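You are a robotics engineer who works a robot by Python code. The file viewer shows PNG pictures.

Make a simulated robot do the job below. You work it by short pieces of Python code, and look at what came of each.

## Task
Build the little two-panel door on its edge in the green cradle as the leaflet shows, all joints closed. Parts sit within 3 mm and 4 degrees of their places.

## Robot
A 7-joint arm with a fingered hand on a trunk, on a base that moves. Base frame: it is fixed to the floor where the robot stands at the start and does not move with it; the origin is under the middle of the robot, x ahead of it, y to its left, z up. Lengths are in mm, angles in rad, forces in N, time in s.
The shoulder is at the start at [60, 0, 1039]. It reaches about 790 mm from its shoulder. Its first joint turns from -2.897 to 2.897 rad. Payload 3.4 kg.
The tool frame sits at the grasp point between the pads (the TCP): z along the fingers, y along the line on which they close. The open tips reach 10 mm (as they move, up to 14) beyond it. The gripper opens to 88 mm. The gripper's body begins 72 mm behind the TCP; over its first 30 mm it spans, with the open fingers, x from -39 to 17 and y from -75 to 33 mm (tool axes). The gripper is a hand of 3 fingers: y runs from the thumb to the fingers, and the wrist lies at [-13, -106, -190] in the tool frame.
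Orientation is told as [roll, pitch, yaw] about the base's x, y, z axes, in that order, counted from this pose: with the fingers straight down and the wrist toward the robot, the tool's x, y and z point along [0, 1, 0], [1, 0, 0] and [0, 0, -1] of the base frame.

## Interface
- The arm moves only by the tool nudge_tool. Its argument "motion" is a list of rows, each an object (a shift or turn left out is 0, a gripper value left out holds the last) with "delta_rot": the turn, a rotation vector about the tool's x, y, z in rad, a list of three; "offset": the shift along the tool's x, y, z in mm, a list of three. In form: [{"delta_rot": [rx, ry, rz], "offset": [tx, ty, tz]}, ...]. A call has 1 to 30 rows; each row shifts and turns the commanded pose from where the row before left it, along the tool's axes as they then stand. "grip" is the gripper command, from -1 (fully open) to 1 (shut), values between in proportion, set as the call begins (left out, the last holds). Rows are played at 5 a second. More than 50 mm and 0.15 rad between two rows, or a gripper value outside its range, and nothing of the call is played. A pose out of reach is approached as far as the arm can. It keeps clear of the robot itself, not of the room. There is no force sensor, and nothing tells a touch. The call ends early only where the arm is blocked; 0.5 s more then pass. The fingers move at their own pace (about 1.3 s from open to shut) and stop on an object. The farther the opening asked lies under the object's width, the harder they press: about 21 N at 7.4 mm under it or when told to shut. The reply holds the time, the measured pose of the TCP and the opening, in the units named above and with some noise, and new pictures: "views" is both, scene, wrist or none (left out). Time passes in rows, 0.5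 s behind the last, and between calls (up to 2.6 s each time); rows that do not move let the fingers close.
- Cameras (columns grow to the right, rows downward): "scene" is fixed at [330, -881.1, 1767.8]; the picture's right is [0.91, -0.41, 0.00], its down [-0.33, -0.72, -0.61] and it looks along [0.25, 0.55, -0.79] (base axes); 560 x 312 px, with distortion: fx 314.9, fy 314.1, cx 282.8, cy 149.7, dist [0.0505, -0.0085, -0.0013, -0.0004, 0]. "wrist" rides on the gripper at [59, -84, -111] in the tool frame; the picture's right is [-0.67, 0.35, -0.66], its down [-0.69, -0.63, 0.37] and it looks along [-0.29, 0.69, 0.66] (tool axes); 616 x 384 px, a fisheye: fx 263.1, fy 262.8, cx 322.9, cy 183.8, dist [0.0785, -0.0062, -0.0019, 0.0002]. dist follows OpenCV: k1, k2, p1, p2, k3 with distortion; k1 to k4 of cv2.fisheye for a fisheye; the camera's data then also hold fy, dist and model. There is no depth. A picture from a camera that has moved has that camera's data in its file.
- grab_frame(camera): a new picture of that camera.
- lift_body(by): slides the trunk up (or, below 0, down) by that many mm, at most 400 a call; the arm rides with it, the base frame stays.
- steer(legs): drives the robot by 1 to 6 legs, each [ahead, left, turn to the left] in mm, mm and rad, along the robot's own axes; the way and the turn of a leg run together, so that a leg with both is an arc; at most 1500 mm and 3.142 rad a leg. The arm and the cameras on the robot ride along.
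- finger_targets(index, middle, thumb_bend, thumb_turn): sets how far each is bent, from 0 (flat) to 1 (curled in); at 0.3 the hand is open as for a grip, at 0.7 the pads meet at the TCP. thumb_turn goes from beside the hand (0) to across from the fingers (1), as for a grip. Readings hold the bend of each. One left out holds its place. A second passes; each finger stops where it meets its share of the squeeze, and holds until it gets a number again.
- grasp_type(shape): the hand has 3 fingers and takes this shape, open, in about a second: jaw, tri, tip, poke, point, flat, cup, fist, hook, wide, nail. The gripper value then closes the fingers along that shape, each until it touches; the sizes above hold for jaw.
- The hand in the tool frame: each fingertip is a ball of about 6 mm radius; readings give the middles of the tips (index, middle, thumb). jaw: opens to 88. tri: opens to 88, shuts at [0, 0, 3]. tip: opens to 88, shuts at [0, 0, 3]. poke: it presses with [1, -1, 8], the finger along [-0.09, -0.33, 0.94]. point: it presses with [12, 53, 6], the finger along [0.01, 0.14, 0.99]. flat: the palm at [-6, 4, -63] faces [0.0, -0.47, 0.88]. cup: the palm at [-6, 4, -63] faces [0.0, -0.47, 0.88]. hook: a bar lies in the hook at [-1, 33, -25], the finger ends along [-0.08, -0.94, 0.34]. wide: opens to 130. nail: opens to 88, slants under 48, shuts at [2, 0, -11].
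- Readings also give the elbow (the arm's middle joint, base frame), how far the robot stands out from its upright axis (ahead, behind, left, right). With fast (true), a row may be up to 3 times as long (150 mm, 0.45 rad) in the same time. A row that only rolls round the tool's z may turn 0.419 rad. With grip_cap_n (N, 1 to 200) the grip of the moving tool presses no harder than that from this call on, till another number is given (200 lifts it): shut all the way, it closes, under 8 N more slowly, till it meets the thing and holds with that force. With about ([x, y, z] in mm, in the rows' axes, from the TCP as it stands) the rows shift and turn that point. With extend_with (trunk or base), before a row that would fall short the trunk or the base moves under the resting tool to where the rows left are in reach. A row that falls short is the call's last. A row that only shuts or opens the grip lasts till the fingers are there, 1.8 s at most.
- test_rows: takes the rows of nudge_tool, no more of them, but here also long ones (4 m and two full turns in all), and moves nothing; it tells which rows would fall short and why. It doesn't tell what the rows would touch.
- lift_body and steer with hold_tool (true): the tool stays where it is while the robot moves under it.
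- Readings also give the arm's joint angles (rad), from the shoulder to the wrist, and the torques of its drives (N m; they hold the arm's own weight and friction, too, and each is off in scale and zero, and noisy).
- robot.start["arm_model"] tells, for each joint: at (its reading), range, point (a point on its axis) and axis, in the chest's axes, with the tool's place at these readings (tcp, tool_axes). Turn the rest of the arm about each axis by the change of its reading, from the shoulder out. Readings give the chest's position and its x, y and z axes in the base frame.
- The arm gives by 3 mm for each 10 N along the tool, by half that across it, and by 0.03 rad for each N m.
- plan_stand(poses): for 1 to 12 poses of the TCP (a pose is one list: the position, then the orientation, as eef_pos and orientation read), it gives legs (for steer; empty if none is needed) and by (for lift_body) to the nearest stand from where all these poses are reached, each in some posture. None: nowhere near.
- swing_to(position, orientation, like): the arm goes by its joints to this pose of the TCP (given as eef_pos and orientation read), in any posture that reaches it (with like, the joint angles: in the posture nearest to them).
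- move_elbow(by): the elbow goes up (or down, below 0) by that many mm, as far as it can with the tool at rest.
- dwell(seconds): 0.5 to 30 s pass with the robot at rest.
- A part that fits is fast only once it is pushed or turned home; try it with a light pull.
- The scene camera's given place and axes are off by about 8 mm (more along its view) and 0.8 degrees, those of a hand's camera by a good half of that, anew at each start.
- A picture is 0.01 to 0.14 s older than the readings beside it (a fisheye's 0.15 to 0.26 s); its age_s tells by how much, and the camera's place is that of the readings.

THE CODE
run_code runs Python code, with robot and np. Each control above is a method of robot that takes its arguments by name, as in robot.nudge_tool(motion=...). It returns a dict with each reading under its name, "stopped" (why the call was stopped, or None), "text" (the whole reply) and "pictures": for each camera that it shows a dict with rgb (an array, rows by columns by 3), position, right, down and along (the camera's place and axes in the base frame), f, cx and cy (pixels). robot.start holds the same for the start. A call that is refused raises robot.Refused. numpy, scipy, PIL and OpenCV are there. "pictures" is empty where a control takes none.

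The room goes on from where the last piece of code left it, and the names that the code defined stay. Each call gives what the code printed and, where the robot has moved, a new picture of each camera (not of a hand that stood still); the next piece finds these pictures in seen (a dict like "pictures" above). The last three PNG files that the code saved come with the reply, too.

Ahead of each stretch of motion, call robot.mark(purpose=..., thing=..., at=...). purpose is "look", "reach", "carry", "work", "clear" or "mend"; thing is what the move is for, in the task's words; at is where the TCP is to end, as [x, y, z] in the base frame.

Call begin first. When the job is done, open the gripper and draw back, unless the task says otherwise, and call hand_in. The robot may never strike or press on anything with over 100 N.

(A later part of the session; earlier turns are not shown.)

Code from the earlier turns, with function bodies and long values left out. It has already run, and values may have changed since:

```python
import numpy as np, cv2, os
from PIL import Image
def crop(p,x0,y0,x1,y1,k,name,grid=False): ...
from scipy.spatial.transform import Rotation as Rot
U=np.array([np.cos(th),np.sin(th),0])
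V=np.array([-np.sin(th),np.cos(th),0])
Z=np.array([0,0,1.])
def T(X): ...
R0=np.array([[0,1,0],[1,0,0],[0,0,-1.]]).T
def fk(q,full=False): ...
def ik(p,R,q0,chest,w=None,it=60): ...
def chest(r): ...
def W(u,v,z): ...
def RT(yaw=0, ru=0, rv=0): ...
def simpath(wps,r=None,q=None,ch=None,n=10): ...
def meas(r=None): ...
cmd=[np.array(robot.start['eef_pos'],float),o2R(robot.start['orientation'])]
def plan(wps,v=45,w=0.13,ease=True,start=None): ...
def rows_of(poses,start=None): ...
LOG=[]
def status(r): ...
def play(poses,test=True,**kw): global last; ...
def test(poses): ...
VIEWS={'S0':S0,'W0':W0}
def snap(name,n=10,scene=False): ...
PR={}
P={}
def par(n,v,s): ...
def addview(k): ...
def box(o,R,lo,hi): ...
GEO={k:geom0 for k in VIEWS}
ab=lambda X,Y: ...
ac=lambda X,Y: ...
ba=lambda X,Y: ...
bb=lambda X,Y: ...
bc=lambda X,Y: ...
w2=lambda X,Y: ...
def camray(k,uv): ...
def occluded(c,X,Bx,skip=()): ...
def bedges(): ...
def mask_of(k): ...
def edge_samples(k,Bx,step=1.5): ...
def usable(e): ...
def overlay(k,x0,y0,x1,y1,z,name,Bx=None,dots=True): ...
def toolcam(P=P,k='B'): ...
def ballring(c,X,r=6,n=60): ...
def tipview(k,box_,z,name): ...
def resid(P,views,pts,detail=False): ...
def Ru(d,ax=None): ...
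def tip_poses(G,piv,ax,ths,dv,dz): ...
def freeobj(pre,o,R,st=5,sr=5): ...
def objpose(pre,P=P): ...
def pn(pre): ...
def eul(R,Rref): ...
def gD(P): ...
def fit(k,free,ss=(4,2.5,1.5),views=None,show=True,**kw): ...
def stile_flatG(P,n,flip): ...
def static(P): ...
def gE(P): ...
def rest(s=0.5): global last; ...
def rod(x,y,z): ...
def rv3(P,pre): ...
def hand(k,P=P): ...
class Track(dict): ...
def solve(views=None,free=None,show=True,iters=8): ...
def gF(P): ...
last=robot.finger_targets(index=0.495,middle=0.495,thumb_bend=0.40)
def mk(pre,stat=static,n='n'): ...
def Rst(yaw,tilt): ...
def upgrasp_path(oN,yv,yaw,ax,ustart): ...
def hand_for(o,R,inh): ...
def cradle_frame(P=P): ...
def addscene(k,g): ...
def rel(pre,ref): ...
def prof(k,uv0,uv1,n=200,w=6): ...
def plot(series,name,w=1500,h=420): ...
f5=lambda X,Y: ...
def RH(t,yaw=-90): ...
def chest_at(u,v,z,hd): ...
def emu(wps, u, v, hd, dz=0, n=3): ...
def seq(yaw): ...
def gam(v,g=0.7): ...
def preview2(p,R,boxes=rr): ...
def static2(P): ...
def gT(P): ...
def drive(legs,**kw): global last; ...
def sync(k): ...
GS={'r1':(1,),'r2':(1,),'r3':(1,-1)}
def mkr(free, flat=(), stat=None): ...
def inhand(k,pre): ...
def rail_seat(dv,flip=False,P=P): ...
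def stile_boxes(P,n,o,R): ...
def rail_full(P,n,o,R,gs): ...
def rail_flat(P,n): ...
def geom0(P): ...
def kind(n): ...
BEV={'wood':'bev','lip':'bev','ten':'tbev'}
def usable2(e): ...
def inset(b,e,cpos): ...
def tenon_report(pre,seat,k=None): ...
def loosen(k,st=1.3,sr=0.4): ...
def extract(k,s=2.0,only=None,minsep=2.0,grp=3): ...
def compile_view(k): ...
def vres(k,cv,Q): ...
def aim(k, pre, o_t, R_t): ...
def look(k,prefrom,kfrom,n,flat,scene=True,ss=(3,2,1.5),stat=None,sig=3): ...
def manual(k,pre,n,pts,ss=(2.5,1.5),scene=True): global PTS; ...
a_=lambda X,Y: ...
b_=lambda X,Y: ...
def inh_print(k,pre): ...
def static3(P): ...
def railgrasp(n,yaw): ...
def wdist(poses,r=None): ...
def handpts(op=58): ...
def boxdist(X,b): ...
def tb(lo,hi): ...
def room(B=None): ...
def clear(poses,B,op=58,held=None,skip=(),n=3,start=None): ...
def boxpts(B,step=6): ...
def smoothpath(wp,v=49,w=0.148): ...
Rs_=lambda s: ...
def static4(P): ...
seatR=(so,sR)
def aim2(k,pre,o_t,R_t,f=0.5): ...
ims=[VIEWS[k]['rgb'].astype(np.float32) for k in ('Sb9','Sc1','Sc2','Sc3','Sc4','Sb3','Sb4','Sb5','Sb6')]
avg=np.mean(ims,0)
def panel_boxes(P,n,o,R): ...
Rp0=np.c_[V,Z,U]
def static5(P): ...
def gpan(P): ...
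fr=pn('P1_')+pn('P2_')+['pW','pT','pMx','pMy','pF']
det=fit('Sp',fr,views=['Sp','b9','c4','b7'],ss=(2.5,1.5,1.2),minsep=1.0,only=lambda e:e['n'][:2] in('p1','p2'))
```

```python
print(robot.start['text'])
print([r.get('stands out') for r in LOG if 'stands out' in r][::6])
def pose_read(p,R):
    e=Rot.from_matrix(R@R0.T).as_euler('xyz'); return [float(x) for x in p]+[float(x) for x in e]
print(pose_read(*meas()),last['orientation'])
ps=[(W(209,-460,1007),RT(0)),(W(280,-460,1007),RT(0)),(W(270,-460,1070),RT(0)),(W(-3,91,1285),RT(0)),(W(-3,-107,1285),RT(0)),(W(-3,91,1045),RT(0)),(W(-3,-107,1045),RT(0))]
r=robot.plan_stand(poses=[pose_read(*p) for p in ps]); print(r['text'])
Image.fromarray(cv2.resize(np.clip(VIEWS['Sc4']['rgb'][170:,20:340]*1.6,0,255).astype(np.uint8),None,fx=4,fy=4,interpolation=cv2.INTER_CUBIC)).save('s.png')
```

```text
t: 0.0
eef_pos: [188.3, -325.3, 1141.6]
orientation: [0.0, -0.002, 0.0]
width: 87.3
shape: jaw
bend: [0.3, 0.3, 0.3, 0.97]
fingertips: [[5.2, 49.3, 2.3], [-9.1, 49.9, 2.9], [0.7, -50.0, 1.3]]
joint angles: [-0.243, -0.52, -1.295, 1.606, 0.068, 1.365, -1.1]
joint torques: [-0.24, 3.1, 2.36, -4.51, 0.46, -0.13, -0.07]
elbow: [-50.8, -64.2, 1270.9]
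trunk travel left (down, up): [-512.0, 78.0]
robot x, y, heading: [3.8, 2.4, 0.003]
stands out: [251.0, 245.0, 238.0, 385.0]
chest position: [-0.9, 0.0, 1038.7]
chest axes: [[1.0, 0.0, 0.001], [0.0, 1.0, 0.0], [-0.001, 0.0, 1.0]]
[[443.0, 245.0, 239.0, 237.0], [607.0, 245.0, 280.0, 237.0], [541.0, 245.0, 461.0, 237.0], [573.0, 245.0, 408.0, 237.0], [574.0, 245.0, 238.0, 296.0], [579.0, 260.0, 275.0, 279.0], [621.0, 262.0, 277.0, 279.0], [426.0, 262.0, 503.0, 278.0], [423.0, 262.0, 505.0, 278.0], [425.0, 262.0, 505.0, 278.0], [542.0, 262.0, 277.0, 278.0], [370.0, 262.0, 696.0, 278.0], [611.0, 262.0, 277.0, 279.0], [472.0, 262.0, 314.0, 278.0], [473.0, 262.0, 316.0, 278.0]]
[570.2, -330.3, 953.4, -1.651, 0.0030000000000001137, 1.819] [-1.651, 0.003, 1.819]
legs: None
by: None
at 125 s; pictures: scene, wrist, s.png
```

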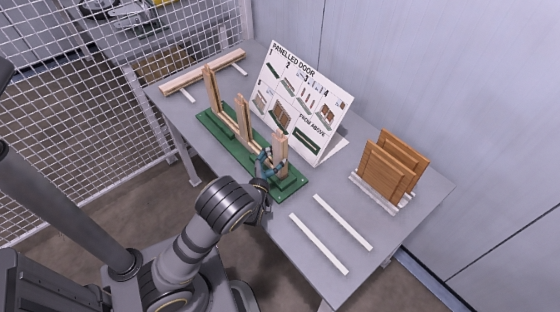

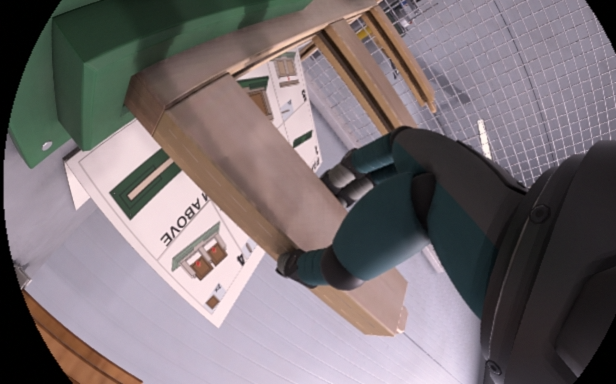

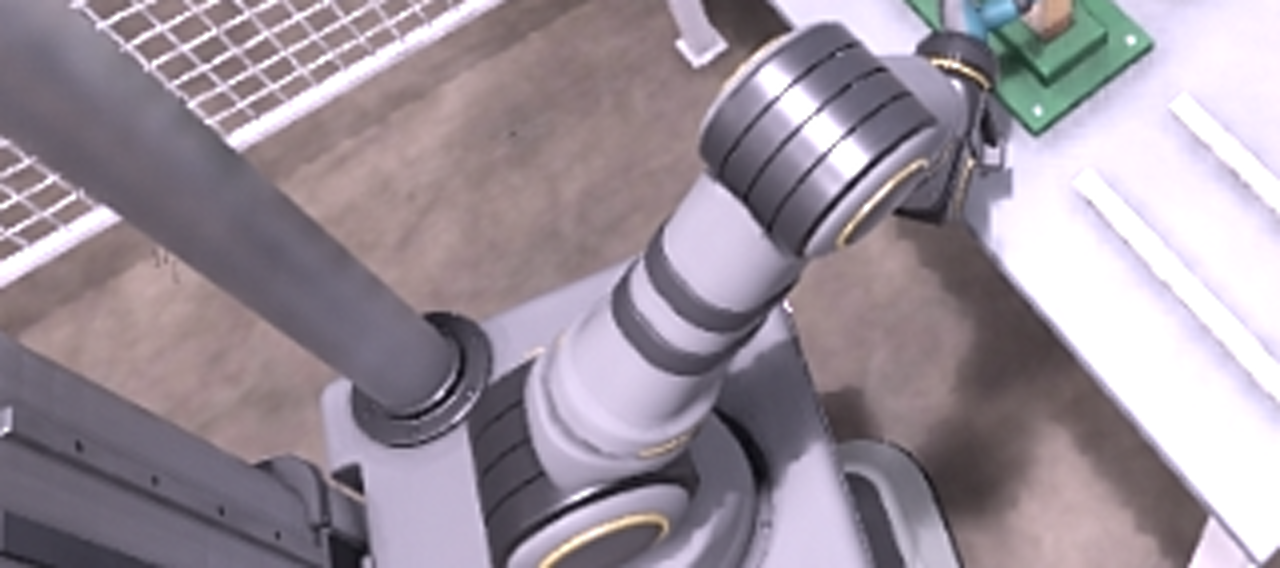

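```python
cp,cR=chest(last); hd0=np.degrees(np.arctan2(cR[:,0]@V,cR[:,0]@U)); print(hd0,T(cp))
def shiftpose(wps,d): return [(p-d,R) for p,R in wps]
stand=W(-392,-262,cp[2]+76); dB=stand-cp; print('base shift',dB,cR.T@dB)
ch2=(stand,cR)
# arm-only retreat, seen from the present stand
c0=hand('c4')[0]
ready=(W(209,-460,1050)-dB,RT(0)); print(T(ready[0]))
wp1=[(c0-28*U,cmd[1])]
wp2=[(W(-35,-275,960),RH(75,82)),(W(20,-400,975),RH(38,45)),ready]
pa=plan(wp1+wp2); print(len(pa),wdist(pa)); test(pa)
q=simpath(pa[1::2]+[pa[-1]],n=3)
print('--- from new stand')
q2=simpath([(W(209,-460,1007),RT(0)),(W(209,-460,1060),RT(0)),(W(110,-400,1220),RT(0)),(W(0,-250,1290),RT(0)),(W(-3,91,1285),RT(0)),(W(-3,91,1045),RT(0)),(W(-3,91,1100),RT(0)),(W(280,-460,1060),RT(0)),(W(280,-460,1007),RT(0)),(W(-3,-107,1285),RT(0)),(W(-3,-107,1045),RT(0))],q=q,ch=ch2)
```

```text
-15.790081025609847 [[-519.55 -340.15 1039.1 ]]
base shift [100.49 110.81  76.  ] [101.52 109.85  76.02]
[[  81.45 -538.15  974.  ]]
21 [263. 246. 241. 243. 249. 260. 273. 287. 302. 316. 328. 341. 353. 367. 383. 400. 420. 441. 464. 484. 494.]
21 rows: every row is in reach
fingertips at the last pose, as now bent (base frame): [[770.0, -616.0, 972.0], [775.0, -630.0, 971.0], [725.0, -634.0, 973.0]]
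q [ 0.05  0.48  0.46  2.51 -0.54 -1.32 -1.64] err 0.0 elbow [-317. -389. 1257.] wrist [-229. -320.  965.]
q [ 0.21  0.29  0.41  2.52 -0.79 -1.14 -1.18] err 0.0 elbow [-361. -394. 1279.] wrist [-221. -374. 1001.]
q [ 0.3   0.21  0.38  2.46 -1.03 -1.02 -0.74] err 0.0 elbow [-383. -393. 1288.] wrist [-207. -410. 1030.]
q [ 0.36  0.2   0.34  2.35 -1.2  -0.95 -0.33] err 0.0 elbow [-386. -397. 1288.] wrist [-187. -442. 1052.]
q [ 0.39  0.23  0.32  2.23 -1.29 -0.87  0.  ] err 0.0 elbow [-382. -404. 1286.] wrist [-166. -466. 1068.]
q [ 0.4   0.26  0.3   2.13 -1.35 -0.75  0.31] err 0.0 elbow [-378. -409. 1283.] wrist [-148. -484. 1084.]
q [ 0.39  0.29  0.28  2.01 -1.5  -0.6   0.66] err 0.0 elbow [-372. -414. 1280.] wrist [-129. -498. 1103.]
q [ 0.32  0.34  0.22  1.85 -1.83 -0.47  1.19] err 0.1 elbow [-359. -417. 1274.] wrist [-102. -512. 1124.]
q [ 0.14  0.43  0.01  1.64 -2.27 -0.5   1.84] err 0.1 elbow [-334. -413. 1262.] wrist [ -68. -527. 1145.]
q [ 0.    0.56 -0.19  1.39 -2.51 -0.65  2.29] err 0.0 elbow [-302. -409. 1242.] wrist [ -33. -546. 1161.]
q [-0.01  0.6  -0.23  1.32 -2.54 -0.7   2.37] err 0.1 elbow [-294. -410. 1235.] wrist [ -24. -551. 1164.]
--- from new stand
q [ 0.02  0.65 -0.18  1.38 -2.49 -0.6   2.29] err 0.0 elbow [-158. -337. 1302.] wrist [ 103. -473. 1197.]
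q [-0.02  0.59 -0.24  1.31 -2.55 -0.73  2.39] err 0.1 elbow [-168. -330. 1313.] wrist [ 103. -473. 1250.]
q [-0.19  0.07 -0.32  1.49 -2.84 -0.99  2.66] err 0.0 elbow [-282. -293. 1373.] wrist [   4. -413. 1410.]
q [ 0.36 -0.45  0.44  1.7  -2.83 -1.21  2.96] err 22.8 elbow [-392. -217. 1364.] wrist [-106. -263. 1480.]
q [ 1.51 -1.15  0.72  0.75 -1.57 -1.86  3.  ] err 154.1 elbow [-263.  -62. 1246.] wrist [-106.   78. 1477.]
q [ 0.96 -1.47  1.25  1.66 -1.78 -1.25  3.  ] err 134.4 elbow [-387.  -24. 1153.] wrist [-106.   68. 1253.]
q [ 1.05 -1.47  1.08  1.56 -1.75 -1.42  3.  ] err 99.8 elbow [-367.  -22. 1158.] wrist [-106.   66. 1307.]
q [ 2.84 -1.28  1.65  0.71 -1.41 -1.24  2.42] err 46.8 elbow [ -82. -305. 1188.] wrist [ 174. -473. 1250.]
q [ 2.77 -1.34  1.69  0.84 -1.36 -1.16  2.32] err 0.1 elbow [ -77. -288. 1170.] wrist [ 174. -473. 1197.]
q [ 1.29 -1.14  0.71  1.58 -1.92 -1.73  2.81] err 0.1 elbow [-312.  -52. 1247.] wrist [-109. -120. 1475.]
q [ 0.93 -1.47  1.17  2.3  -1.65 -1.2   2.7 ] err 0.1 elbow [-397.  -27. 1156.] wrist [-109. -120. 1235.]
at 125 s; pictures: scene, wrist
```

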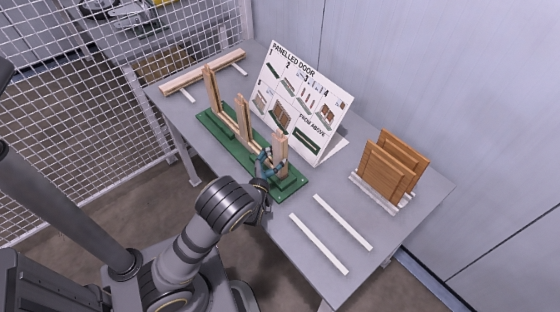

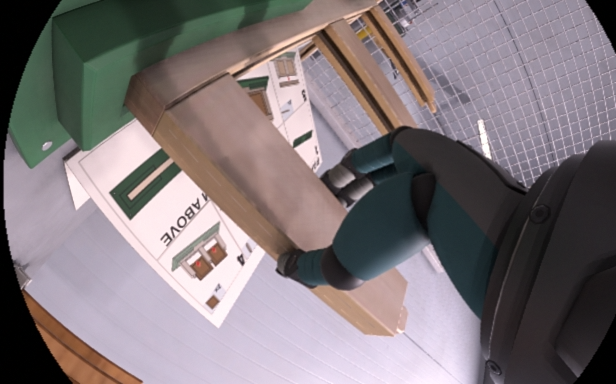

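```python
ch1=chest(last)
wp1=[(c0-28*U,cmd[1]),(W(-36,-262,962),RH(80,85)),(W(-20,-335,980),RH(62,75))]
pa=plan(wp1); print(len(pa),wdist(pa)); test(pa)
Bn=room(static5(P)); Bn.update(gpan(P)); clear(pa,Bn)
qa=simpath(pa[-1:],n=10)
for seed in ([0,0.6,-0.2,1.3,0.6,0.7,-0.8],[0.2,0.55,0.1,1.3,0.1,0.7,-0.4]):
    qb,e=ik(ready[0],ready[1],seed,ch1); print('qb',qb,e)
    ps=[]
    for s in np.linspace(0,1,13)[1:]:
        p,R=fk(qa+(qb-qa)*s); ps.append((ch1[0]+ch1[1]@p,ch1[1]@R))
    print([T(p)[0].round().astype(int).tolist() for p,R in ps]); clear(ps,Bn,start=pa[-1])
    q2=simpath([(W(209,-460,1007),RT(0)),(W(209,-460,1060),RT(0)),(W(110,-400,1220),RT(0)),(W(0,-250,1290),RT(0)),(W(-3,91,1285),RT(0)),(W(-3,91,1045),RT(0)),(W(-3,91,1100),RT(0)),(W(280,-460,1060),RT(0)),(W(280,-460,1007),RT(0)),(W(-3,-107,1285),RT(0)),(W(-3,-107,1045),RT(0))],q=qb,ch=ch2)
```

```text
8 [264. 247. 242. 242. 248. 259. 272. 280.]
8 rows: every row is in reach
fingertips at the last pose, as now bent (base frame): [[592.0, -436.0, 981.0], [600.0, -437.0, 992.0], [601.0, -483.0, 974.0]]
5 h:r2 | 3 h:r2 | 8 h:r2 | 7 h:r2 | 8 h:r2 | 25 h:r2 | 39 h:r2 | 50 h:r2
q [ 0.37  0.16  0.35  2.38 -1.19 -0.98 -0.52] err 0.0 elbow [-394. -392. 1291.] wrist [-195. -441. 1056.]
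qb [-0.01  0.6  -0.22  1.32  0.59  0.7  -0.77] 0.0016915805191487832
[[15, -386, 983], [39, -437, 985], [54, -484, 985], [60, -525, 982], [62, -558, 977], [60, -582, 971], [58, -596, 965], [57, -600, 960], [58, -595, 957], [63, -583, 958], [71, -563, 963], [81, -538, 974]]
65 h:r2 | 106 h:r2 | 111 h:p1f | 101 h:p1f | 98 h:p1f | 99 h:p1f | 101 h:p1f | 100 h:p1 | 95 h:p1 | 87 h:p1 | 77 h:p1f | 64 h:p1f
q [ 0.02  0.65 -0.17  1.38  0.64  0.6  -0.85] err 0.0 elbow [-159. -338. 1302.] wrist [ 103. -473. 1197.]
q [-0.01  0.59 -0.23  1.31  0.58  0.72 -0.75] err 0.1 elbow [-168. -331. 1313.] wrist [ 103. -473. 1250.]
q [-0.18  0.07 -0.3   1.49  0.3   0.99 -0.48] err 0.0 elbow [-282. -294. 1373.] wrist [   4. -413. 1410.]
q [-0.31 -0.38  0.02  1.7  -0.03  1.18  0.06] err 0.0 elbow [-398. -280. 1370.] wrist [-106. -263. 1480.]
q [-0.89  0.51  0.78  0.79 -0.98  1.65  1.04] err 0.1 elbow [-226. -173. 1330.] wrist [-109.   78. 1475.]
q [-0.71  0.47  0.72  1.66 -1.06  1.04  1.59] err 0.1 elbow [-214. -198. 1335.] wrist [-109.   78. 1235.]
q [-0.68  0.41  0.77  1.56 -0.97  1.13  1.46] err 0.1 elbow [-226. -206. 1344.] wrist [-109.   78. 1290.]
q [ 0.32  1.01  0.64  0.71 -0.38  0.9  -0.25] err 0.1 elbow [-128. -394. 1231.] wrist [ 174. -473. 1250.]
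q [ 0.36  1.04  0.63  0.84 -0.39  0.75 -0.24] err 0.0 elbow [-129. -403. 1224.] wrist [ 174. -473. 1197.]
q [ 0.47 -0.48  0.89  1.58  0.25  1.22  0.21] err 0.1 elbow [-389. -191. 1356.] wrist [-109. -120. 1475.]
q [ 0.49 -0.51  1.21  2.3   0.36  0.47  0.26] err 0.0 elbow [-395. -175. 1349.] wrist [-109. -120. 1235.]
qb [ 0.29  0.6   0.21  1.32  0.22  0.64 -0.56] 0.042374459805864274
[[13, -376, 984], [39, -418, 987], [57, -457, 988], [69, -492, 988], [75, -522, 986], [78, -545, 983], [78, -561, 978], [78, -570, 973], [77, -571, 969], [78, -565, 967], [79, -554, 969], [81, -538, 974]]
63 h:r2 | 94 h:r2 | 110 h:p1f | 95 h:p1f | 86 h:p1f | 82 h:p1f | 79 h:p1f | 78 h:p1f | 77 h:p1f | 73 h:p1f | 69 h:p1f | 64 h:p1f
q [ 0.3   0.65  0.23  1.38  0.24  0.53 -0.6 ] err 0.0 elbow [-174. -373. 1302.] wrist [ 103. -473. 1197.]
q [ 0.28  0.59  0.21  1.31  0.22  0.67 -0.55] err 0.0 elbow [-183. -364. 1313.] wrist [ 103. -473. 1250.]
q [ 0.31  0.07  0.22  1.49  0.25  0.98 -0.44] err 0.0 elbow [-285. -301. 1373.] wrist [   4. -413. 1410.]
q [ 0.22 -0.42  0.36  1.7   0.23  1.19 -0.13] err 0.0 elbow [-395. -231. 1366.] wrist [-106. -263. 1480.]
q [ 1.34 -0.6   2.01  0.79  0.18  1.5   0.67] err 0.1 elbow [-295. -120. 1321.] wrist [-109.   78. 1475.]
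q [ 1.02 -0.67  2.01  1.66  0.13  0.74  0.87] err 0.1 elbow [-351. -104. 1311.] wrist [-109.   78. 1235.]
q [ 1.   -0.6   1.95  1.55  0.09  0.88  0.84] err 0.1 elbow [-349. -119. 1323.] wrist [-109.   78. 1290.]
q [ 2.86 -1.11  2.1   0.71  1.29  1.1  -0.71] err 19.6 elbow [ -92. -307. 1215.] wrist [ 179. -459. 1250.]
q [ 2.83 -1.18  2.07  0.84  1.41  1.02 -0.83] err 5.4 elbow [ -86. -299. 1200.] wrist [ 174. -473. 1197.]
q [ 0.98 -0.88  0.86  1.58  0.85  1.45 -0.17] err 0.1 elbow [-366.  -94. 1299.] wrist [-109. -120. 1475.]
q [ 0.79 -1.11  1.24  2.3   1.23  0.87 -0.36] err 0.0 elbow [-416.  -64. 1242.] wrist [-109. -120. 1235.]
at 125 s; pictures: scene, wrist
```

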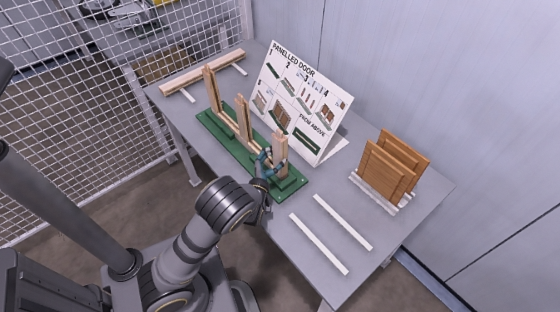

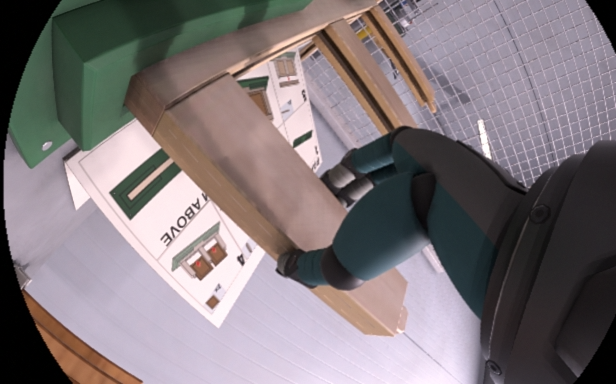

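```python
RzT=lambda a:Rot.from_euler('z',a,degrees=True).as_matrix()
wp1=[(c0-29*U,RzT(3)@cmd[1]),(W(-43,-255,960),RzT(14)@RH(84,88)),(W(-22,-335,980),RzT(10)@RH(65,76))]
pa=plan(wp1); print(len(pa),wdist(pa)); test(pa); clear(pa,Bn)
qa=simpath(pa[-1:],n=10)
qb,e=ik(ready[0],ready[1],[0.15,0.6,0,1.32,0.4,0.66,-0.66],ch1); print(qb,e)
ps=[]
for s in np.linspace(0,1,13)[1:]:
    p,R=fk(qa+(qb-qa)*s); ps.append((ch1[0]+ch1[1]@p,ch1[1]@R))
print([T(p)[0].round().astype(int).tolist() for p,R in ps]); clear(ps,Bn,start=pa[-1])
r=robot.test_rows(motion=rows_of(pa))
if 'every row' in r['text']:
    robot.mark(purpose='clear',thing='end rail',at=[float(x) for x in pa[-1][0]])
    play([(cmd[0].copy(),cmd[1].copy())],grip=-0.32)
    if last['width']>52:
        play(plan(wp1))
        robot.mark(purpose='reach',thing='panel',at=[float(x) for x in W(209,-460,1050)])
        pr=pose_read(*ready)
        last=robot.swing_to(position=pr[:3],orientation=pr[3:],like=[float(x) for x in qb]); LOG.append(last)
        cmd[0],cmd[1]=ready[0].copy(),ready[1].copy(); status(last)
```

```text
8 [264. 253. 259. 272. 280. 287. 297. 304.]
8 rows: every row is in reach
fingertips at the last pose, as now bent (base frame): [[586.0, -438.0, 980.0], [593.0, -437.0, 992.0], [604.0, -482.0, 974.0]]
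5 h:r2 | 7 h:r2 | 17 h:r2 | 22 h:r2 | 22 h:r2 | 30 h:r2 | 46 h:r2 | 57 h:r2
q [ 0.37  0.26  0.28  2.28 -1.41 -1.13 -0.52] err 0.0 elbow [-376. -409. 1282.] wrist [-179. -470. 1048.]
[ 0.15  0.59  0.01  1.32  0.4   0.66 -0.67] 0.03373661901880635
[[19, -382, 984], [50, -431, 988], [70, -478, 991], [81, -521, 992], [85, -556, 990], [83, -583, 985], [80, -600, 979], [76, -606, 972], [74, -601, 967], [74, -588, 964], [77, -566, 966], [81, -538, 974]]
70 h:r2 | 105 h:r2 | 100 h:p1f | 85 h:p1f | 81 h:p1f | 82 h:p1f | 83 h:p1 | 86 h:p1 | 84 h:p1 | 79 h:p1 | 73 h:p1 | 64 h:p1f
t 126.4 stopped None tcp(T) [  -7.79 -206.2   952.2 ] err(T) [-0.01 -0.56  2.24] rot err deg [-0.29 -0.4  -0.34] width 58.0 bend [0.43, 0.43, 0.44, 0.99]
  q [-0.005, 0.592, 0.45, 2.386, -0.513, -1.323, -1.731] tq [-0.18, -7.45, 1.02, -2.42, -0.06, -0.69, -0.09] elbow [-294. -389. 1236.] chest [118.2, -602.4, 1039.0] tips [[4.9, 35.1, 3.4], [-9.6, 35.2, 3.9], [-0.3, -35.9, 2.4]]
t 128.5 stopped None tcp(T) [ -22.62 -336.37  981.1 ] err(T) [-0.62 -1.37  1.1 ] rot err deg [-0.09 -0.47 -0.44] width 57.7 bend [0.43, 0.43, 0.45, 0.99]
  q [0.298, 0.251, 0.201, 2.286, -1.393, -1.147, -0.524] tq [-0.26, -6.87, 0.04, -3.85, 0.5, -0.48, -0.04] elbow [-376. -403. 1286.] chest [118.1, -602.6, 1039.0] tips [[4.9, 35.1, 3.4], [-9.6, 35.2, 3.9], [-0.3, -35.9, 2.4]]
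t 130.8 stopped None tcp(T) [  81.61 -537.2   974.6 ] err(T) [0.16 0.95 0.6 ] rot err deg [-0.17 -0.23  0.09] width 57.7 bend [0.43, 0.43, 0.45, 0.99]
  q [0.168, 0.588, 0.038, 1.325, 0.372, 0.658, -0.649] tq [0.17, -10.43, 0.07, -5.51, 0.32, -0.27, -0.1] elbow [-305. -432. 1233.] chest [118.8, -603.1, 1038.0] tips [[4.9, 35.1, 3.4], [-9.6, 35.2, 3.9], [-0.3, -35.9, 2.4]]
at 131 s; pictures: scene, wrist
```

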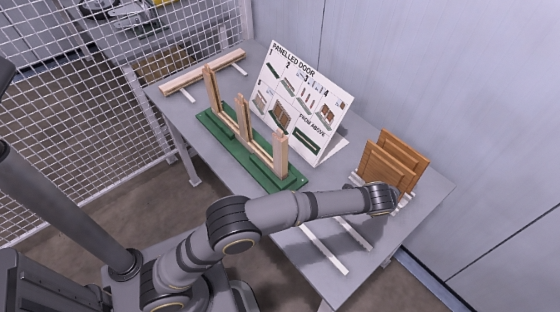

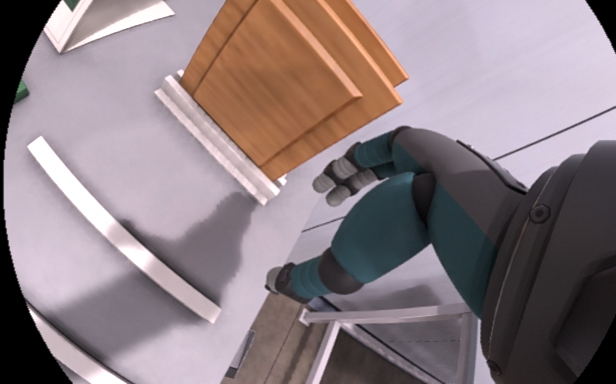

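```python
rest(); snap('d1',scene=True); addview('d1'); loosen('d1',1.0,0.3)
par('kz0',808,3); par('kz1',836,4); par('kw',7,2); par('kg',4.5,1); par('kL',95,5); par('ku0',186,5); par('ku1',302,6); par('kv',-459,4)
def rack(P):
    B={}; v0,v1=P['kv']-P['kL'],P['kv']+P['kL']
    B['kb']=tb((P['ku0'],v0,P['zt']),(P['ku1'],v1,P['kz0']))
    for i,uc in enumerate((P['k1u'],P['k2u'])):
        B['kw%da'%i]=tb((uc-P['kg']-P['kw'],v0,P['kz0']),(uc-P['kg'],v1,P['kz1'])); B['kw%db'%i]=tb((uc+P['kg'],v0,P['kz0']),(uc+P['kg']+P['kw'],v1,P['kz1']))
    return B
par('k1u',208,3); par('k2u',279,3)
def gpr(P): return {**gpan(P),**rack(P)}
GEO['d1']=gpr; GEO['Sp']=gpr
overlay('d1',130,0,430,220,4,'o.png',dots=False)
overlay('Sp',340,115,445,225,10,'p.png',dots=False)
```

```text
t 131.3 stopped None tcp(T) [  81.55 -537.39  974.4 ] err(T) [0.1  0.76 0.4 ] rot err deg [-0.17 -0.17  0.2 ] width 57.7 bend [0.43, 0.43, 0.45, 0.99]
  q [0.169, 0.588, 0.04, 1.326, 0.374, 0.656, -0.651] tq [-0.02, -11.08, -0.12, -5.23, 0.2, -0.36, -0.09] elbow [-305. -432. 1233.] chest [118.9, -603.1, 1038.0] tips [[4.9, 35.1, 3.4], [-9.6, 35.2, 3.9], [-0.3, -35.9, 2.4]]
at 131 s; pictures: scene, wrist, o.png, p.png
```

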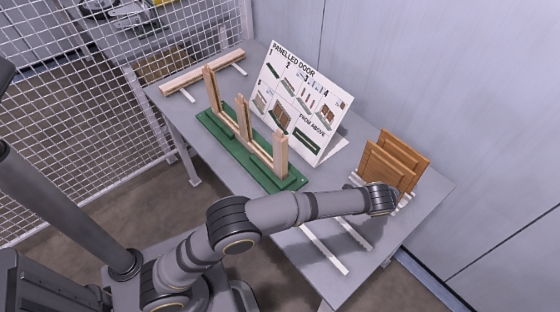

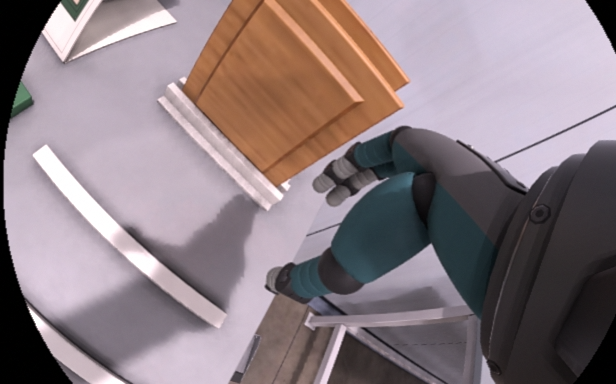

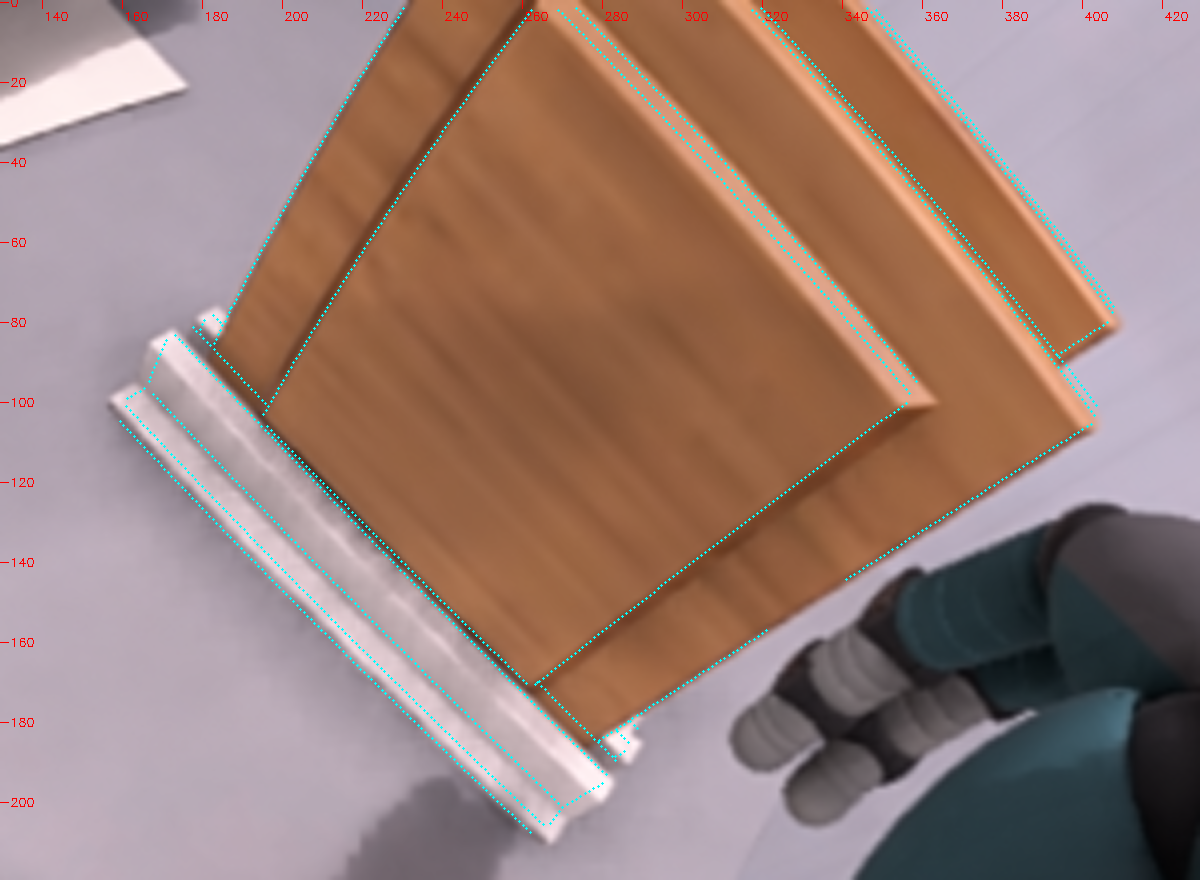

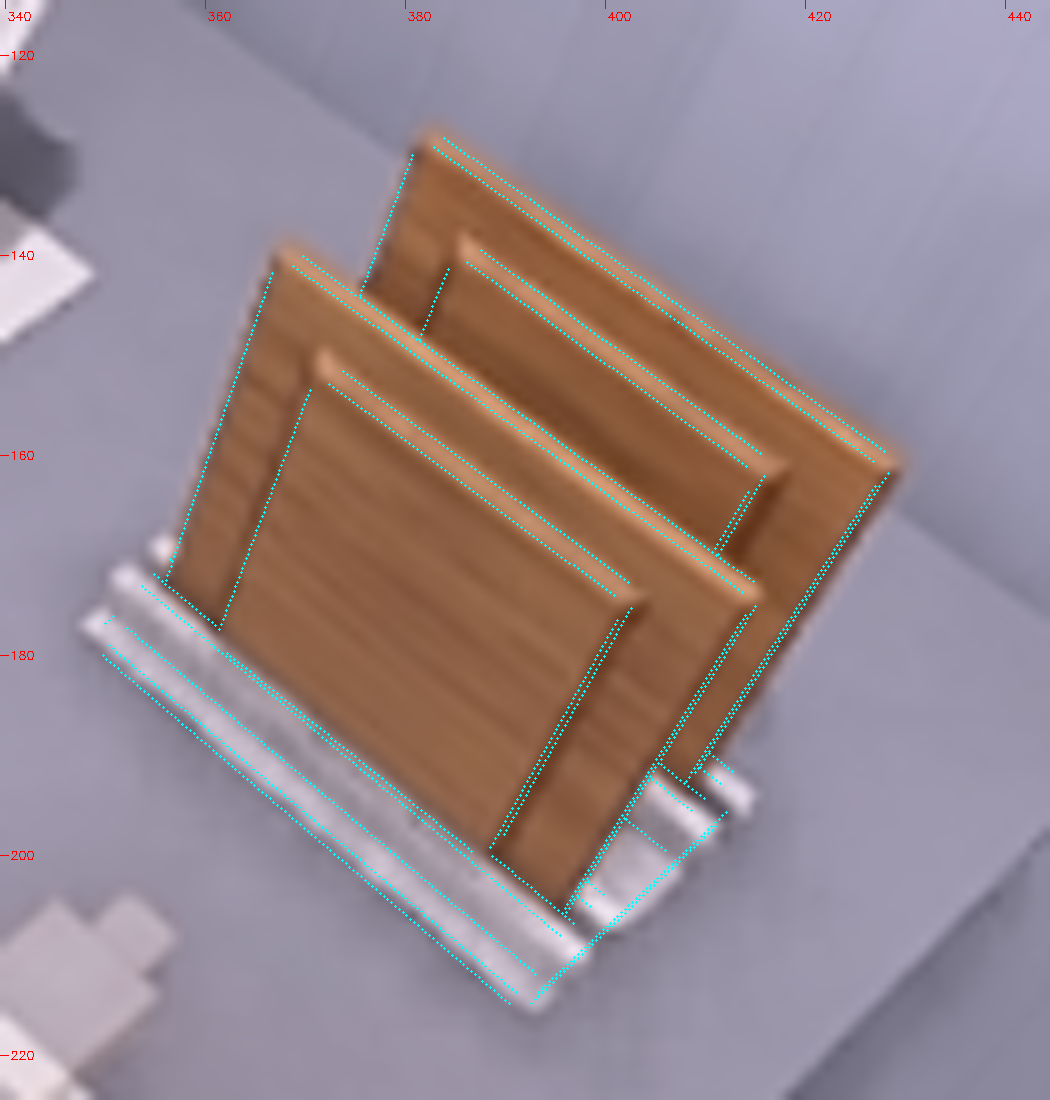

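```python
par('pB',22,3); PR['pT']=(7.0,0.7); P['pT']=7.0; P['pMx']=28; P['pMy']=28; P['pF']=5; PR['pF']=(5,2)
def panel_boxes(P,n,o,R):
    w=P['pW']/2; h=P['pH']/2; t=P['pT']/2
    return {n:(o,R,np.array([w,h,t])), n+'f':box(o,R,(-w+P['pMx'],-h+P['pMx'],-t-P['pF']),(w-P['pMx'],h-P['pMx'],-t-P['pF']+0.02)),
            n+'b':box(o,R,(-w+P['pB'],-h+P['pB'],-t-0.03),(w-P['pB'],h-P['pB'],-t-0.01))}
par('kgf',9,3); par('kgb',9,3)
def rack(P):
    B={}; v0,v1=P['kv']-P['kL'],P['kv']+P['kL']
    B['kb']=tb((P['ku0'],v0,P['zt']),(P['ku1'],v1,P['kz0']))
    for i,uc in enumerate((P['k1u'],P['k2u'])):
        B['kw%da'%i]=tb((uc-P['kg']-P['kw'],v0,P['kz0']),(uc-P['kg'],v1,P['kz1'])); B['kw%db'%i]=tb((uc+P['kg'],v0,P['kz0']),(uc+P['kg']+P['kw'],v1,P['kz1']))
    return B
P['kL']=100; P['kg']=6.5; PR['kg']=(6,3); P['kz1']=838; P['kw']=8
for pre in ('P1_','P2_'): PR[pre+'rx']=(0,2)
fr=pn('P1_')+pn('P2_')+['pW','pT','pMx','pB','pF','kz0','kz1','kw','kg','kL','ku0','kv','k1u','k2u']+pn('d1_')
for k in ('b9','c4','b7','b1'):
    GEO[k]=(lambda g0:(lambda P:{**g0(P),**rack(P)}))(GEO[k])
det=fit('d1',fr,views=['d1','Sp','b9','c4','b7','b1'],ss=(3,2,1.5),minsep=1.3,only=lambda e:e['n'][:2] in('p1','p2','kw','kb'))
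overlay('d1',130,0,430,220,4,'o.png')
overlay('Sp',340,115,445,225,10,'p.png')
for pre in ('P1_','P2_'):
    o,R=objpose(pre); print(T(o),T(o+R[:,1]*P['pH']/2),eul(R,Rp0))
```

```text
cost 191.5 n 1031: P1_tx -2.65±0.11; P1_ty -5.44±0.21; P1_tz 5.61±0.24; P1_rx 0.15±0.12; P1_ry -0.27±0.17; P1_rz -0.37±0.08; P2_tx -2.50±0.32; P2_ty -5.03±0.34; P2_tz 10.58±1.28; P2_rx -3.60±0.86; P2_ry -0.09±0.37; P2_rz -0.04±0.17; pW 170.41±0.22; pT 9.35±0.32; pMx 27.96±0.09; pB 23.03±0.10; pF 5.21±0.18; kz0 804.54±0.18; kz1 835.26±0.21; kw 3.68±0.23; kg 8.14±0.21; kL 99.56±0.14; ku0 186.81±0.18; kv -458.21±0.16; k1u 209.36±0.32; k2u 279.46±1.45; d1_tx 0.66±0.43; d1_ty 1.74±0.35; d1_tz -0.11±0.34; d1_rx -0.19±0.08; d1_ry 0.00±0.12; d1_rz 0.02±0.11
[[ 211.61 -457.65  911.06]] [[ 211.88 -456.98 1014.56]] [-0.37  0.15 -0.27]
[[ 287.58 -457.5   911.47]] [[ 281.09 -457.43 1014.77]] [-0.04 -3.6  -0.09]
at 131 s; pictures: o.png, p.png
```

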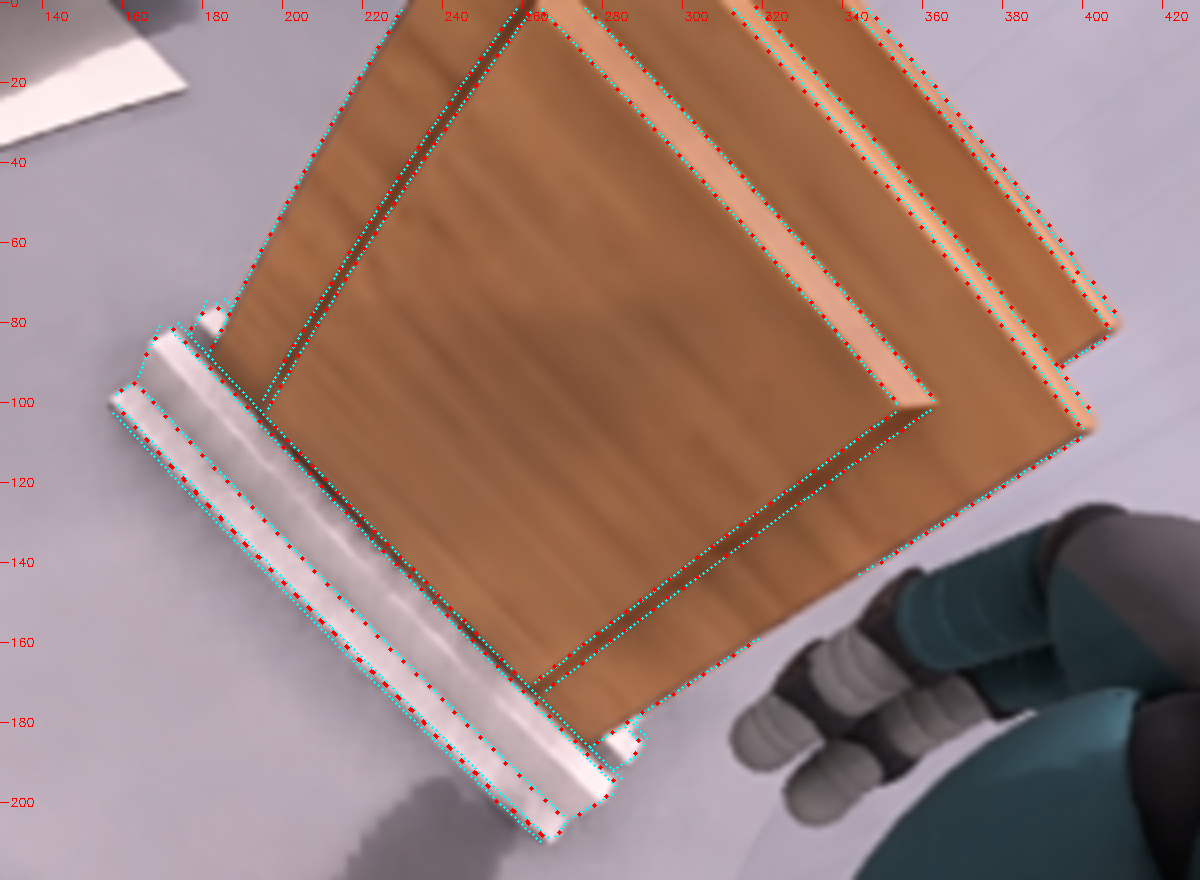

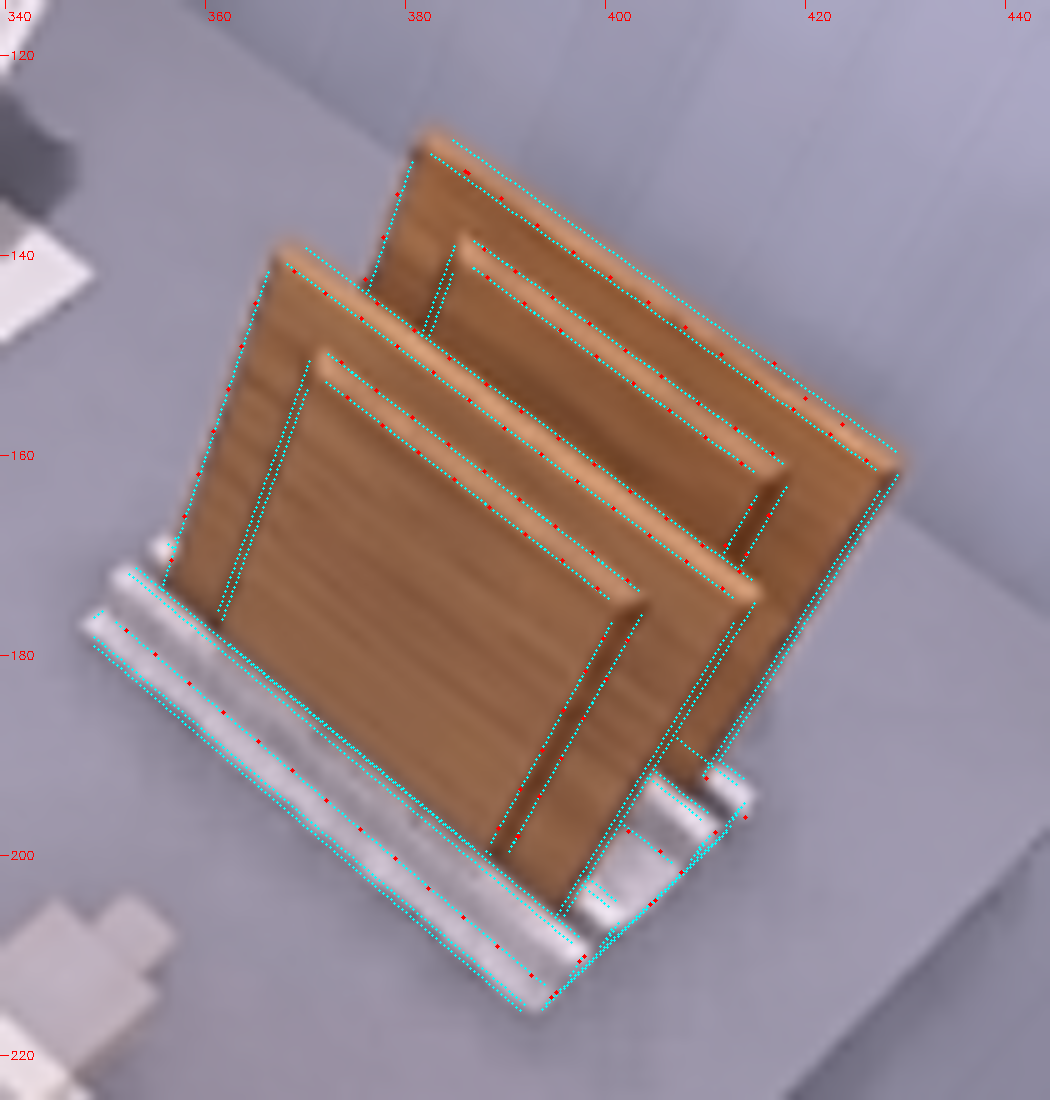

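```python
robot.mark(purpose='reach',thing='panel',at=[float(x) for x in W(210,-458,1050)])
p0,_=meas()
last=robot.lift_body(by=76); LOG.append(last); p1,_=meas(); cmd[0]=cmd[0]+Z*(p1-p0)[2]; status(last); print(last['trunk travel left (down, up)'])
cp,cR=chest(last); hd=last['robot x, y, heading'][2]
d=W(211,-457.5,0)-p1; d[2]=0; d=RzT(-np.degrees(hd))@d; print(d)
if p1[2]>1045:
    drive([[float(d[0]),float(d[1]),0.0]]); rest()
    snap('d2',scene=True); addview('d2'); loosen('d2',2.0,0.4); GEO['d2']=gpr
    overlay('d2',0,0,616,384,2,'o.png',dots=False)
```

```text
t 132.9 stopped None tcp(T) [  80.94 -538.77 1048.5 ] err(T) [-0.51 -0.62  0.4 ] rot err deg [-0.17  0.11  0.09] width 57.7 bend [0.43, 0.43, 0.45, 0.99]
  q [0.157, 0.592, 0.024, 1.321, 0.387, 0.667, -0.656] tq [-0.46, -10.65, -0.41, -5.52, 0.15, -0.31, -0.03] elbow [-302. -428. 1313.] chest [117.3, -603.2, 1115.7] tips [[4.9, 35.1, 3.4], [-9.6, 35.2, 3.9], [-0.3, -35.9, 2.4]]
[-588.0, 2.0]
[103.28 113.38   0.  ]
t 134.6 stopped None tcp(T) [ 212.71 -457.28 1049.9 ] err(T) [-0.51 -0.62  0.4 ] rot err deg [-0.17  0.11  0.09] width 57.7 bend [0.43, 0.43, 0.45, 0.99]
  q [0.155, 0.593, 0.023, 1.318, 0.386, 0.668, -0.654] tq [-0.13, -10.8, -0.26, -5.56, 0.24, -0.31, -0.06] elbow [-169. -350. 1314.] chest [221.6, -488.4, 1115.8] tips [[4.9, 35.1, 3.4], [-9.6, 35.2, 3.9], [-0.3, -35.9, 2.4]]
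  base [221.7, -493.7, 0.004] T [-387.96 -259.96 1115.8 ] [1.0, 0.0075, -0.0002]
t 135.1 stopped None tcp(T) [ 212.4  -457.61 1050.1 ] err(T) [-0.81 -0.95  0.6 ] rot err deg [-0.17 -0.    0.09] width 57.7 bend [0.43, 0.43, 0.45, 0.99]
  q [0.157, 0.593, 0.023, 1.318, 0.386, 0.668, -0.654] tq [-0.12, -11.02, -0.16, -5.41, 0.25, -0.31, -0.07] elbow [-169. -350. 1314.] chest [221.4, -488.7, 1115.8] tips [[4.9, 35.1, 3.4], [-9.6, 35.2, 3.9], [-0.3, -35.9, 2.4]]
at 135 s; pictures: scene, wrist, o.png
```

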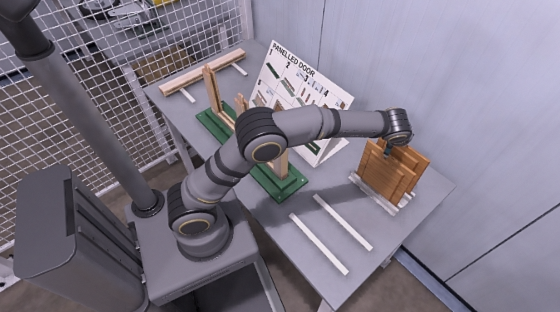

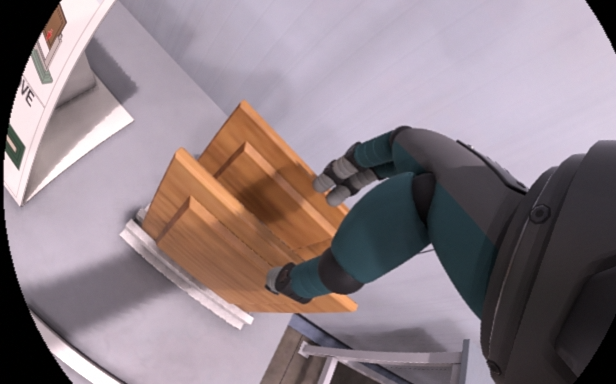

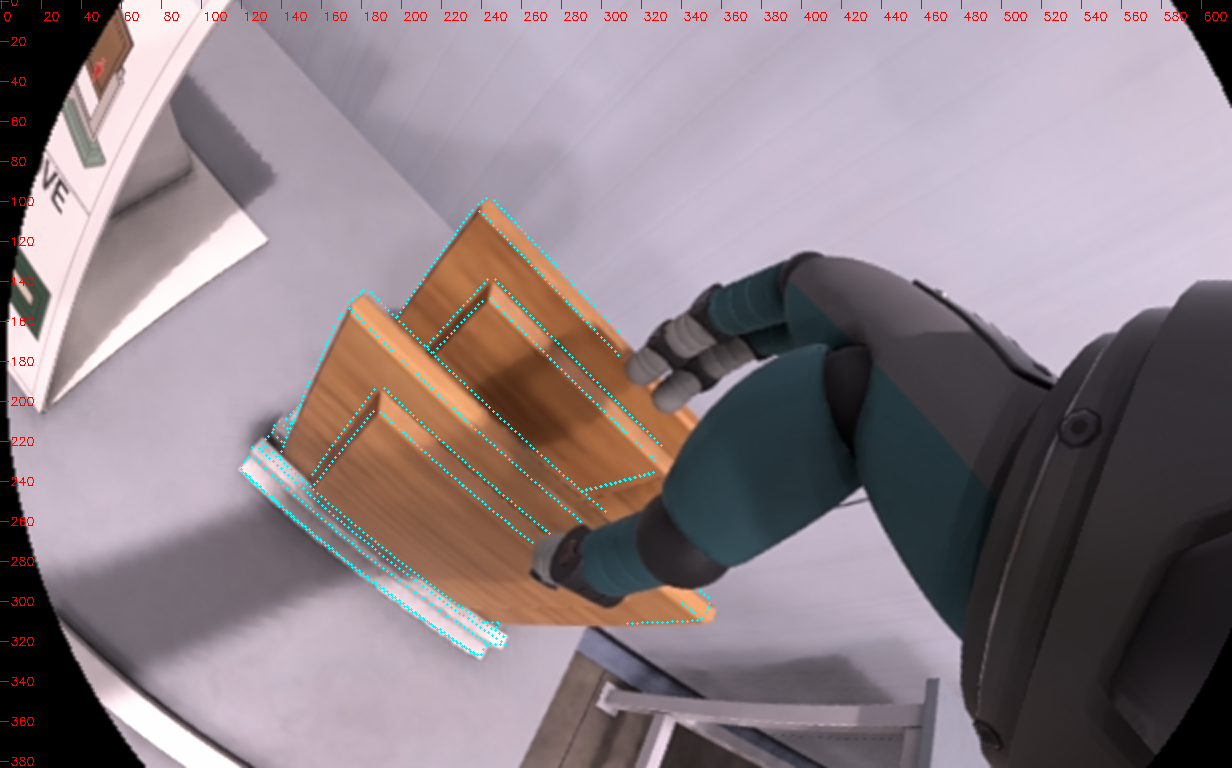

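```python
P['pT']=8.0; PR['pT']=(7.7,0.4); PR['P2_rx']=(0,1.0)
fit('d2',pn('d2_'),views=['d2'],ss=(4,3),show=False)
det=fit('d2',fr+pn('d2_'),views=['d2','d1','Sp','b9','c4','b7','b1'],ss=(2,1.5),minsep=1.3,only=lambda e:e['n'][:2] in('p1','p2','kw','kb'))
overlay('d2',100,80,380,340,4,'o.png')
for pre in ('P1_','P2_'):
    o,R=objpose(pre); print(T(o),T(o+R[:,1]*P['pH']/2),eul(R,Rp0))
p,R=hand('d2'); print(T(p),eul(R,RT(0)))
print([d for d in det if d[0]=='d2'])
```

```text
cost 284.8 n 1559: P1_tx -3.15±0.10; P1_ty -5.22±0.19; P1_tz 5.15±0.19; P1_rx 0.09±0.10; P1_ry 0.04±0.10; P1_rz -0.05±0.07; P2_tx -2.99±0.16; P2_ty -5.45±0.28; P2_tz 6.34±0.46; P2_rx -0.94±0.32; P2_ry -0.10±0.17; P2_rz -0.00±0.10; pW 169.62±0.19; pT 8.81±0.11; pMx 27.92±0.07; pB 23.05±0.07; pF 5.11±0.08; kz0 804.81±0.18; kz1 835.27±0.24; kw 1.69±0.21; kg 9.09±0.16; kL 99.48±0.12; ku0 186.59±0.18; kv -458.11±0.14; k1u 208.29±0.26; k2u 278.80±1.32; d1_tx 2.02±0.39; d1_ty 1.07±0.31; d1_tz -0.60±0.32; d1_rx 0.02±0.08; d1_ry 0.13±0.11; d1_rz 0.20±0.09; d2_tx 0.73±0.34; d2_ty 0.55±0.22; d2_tz 0.03±0.35; d2_rx 0.19±0.07; d2_ry -0.17±0.10; d2_rz 0.08±0.09
[[ 211.15 -458.15  911.28]] [[ 211.3  -458.07 1014.78]] [-0.05  0.09  0.04]
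[[ 283.34 -457.99  911.05]] [[ 281.64 -457.98 1014.54]] [-0.   -0.94 -0.1 ]
[[ 212.98 -457.54 1049.74]] [ 0.2 -0.1  0.2]
[('d2', 'p1', (-1, 1, -1), (1, 1, -1), 28, 0.05, 0.38), ('d2', 'p1', (-1, 1, 1), (1, 1, 1), 34, 0.02, 0.43), ('d2', 'p1', (-1, -1, -1), (-1, 1, -1), 10, -0.2, 0.24), ('d2', 'p1', (1, -1, -1), (1, 1, -1), 16, 0.07, 0.1), ('d2', 'p1', (1, 1, -1), (1, 1, 1), 1, -1.2, 0.0), ('d2', 'p1f', (-1, 1, -1), (1, 1, -1), 7, 0.11, 0.26), ('d2', 'p1f', (-1, 1, 1), (1, 1, 1), 7, 0.09, 0.26), ('d2', 'p1f', (1, -1, -1), (1, 1, -1), 11, 0.09, 0.07), ('d2', 'p1b', (-1, 1, -1), (1, 1, -1), 24, -0.2, 0.26), ('d2', 'p1b', (-1, 1, 1), (1, 1, 1), 24, -0.23, 0.26), ('d2', 'p1b', (1, -1, -1), (1, 1, -1), 11, -0.07, 0.08), ('d2', 'p2', (-1, 1, -1), (1, 1, -1), 19, 0.01, 0.18), ('d2', 'p2', (-1, 1, 1), (1, 1, 1), 20, 0.07, 0.06), ('d2', 'p2', (1, -1, -1), (1, 1, -1), 15, -0.44, 0.07), ('d2', 'p2', (1, 1, -1), (1, 1, 1), 1, -1.12, 0.0), ('d2', 'p2f', (-1, 1, -1), (1, 1, -1), 26, -0.02, 0.18), ('d2', 'p2f', (-1, 1, 1), (1, 1, 1), 26, -0.04, 0.18), ('d2', 'p2f', (1, -1, -1), (1, 1, -1), 9, 0.27, 0.03), ('d2', 'p2b', (-1, 1, -1), (1, 1, -1), 26, -0.03, 0.23), ('d2', 'p2b', (-1, 1, 1), (1, 1, 1), 26, -0.04, 0.22), ('d2', 'p2b', (1, -1, -1), (1, 1, -1), 11, 0.12, 0.11), ('d2', 'kb', (-1, -1, 1), (1, -1, 1), 2, 0.2, 0.25), ('d2', 'kb', (-1, 1, 1), (1, 1, 1), 3, -0.03, 0.08), ('d2', 'kw0a', (-1, -1, -1), (-1, 1, -1), 25, 0.12, 0.25), ('d2', 'kw0a', (-1, -1, 1), (-1, 1, 1), 7, -0.63, 0.61), ('d2', 'kw0a', (1, -1, 1), (1, 1, 1), 2, 0.73, 0.04), ('d2', 'kw0a', (-1, -1, -1), (-1, -1, 1), 2, 0.01, 0.15), ('d2', 'kw0a', (-1, 1, -1), (-1, 1, 1), 1, 0.26, 0.0), ('d2', 'kw0b', (-1, -1, -1), (-1, 1, -1), 2, 0.01, 0.07), ('d2', 'kw0b', (-1, 1, -1), (-1, 1, 1), 1, -0.09, 0.0)]
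at 135 s; pictures: o.png
```

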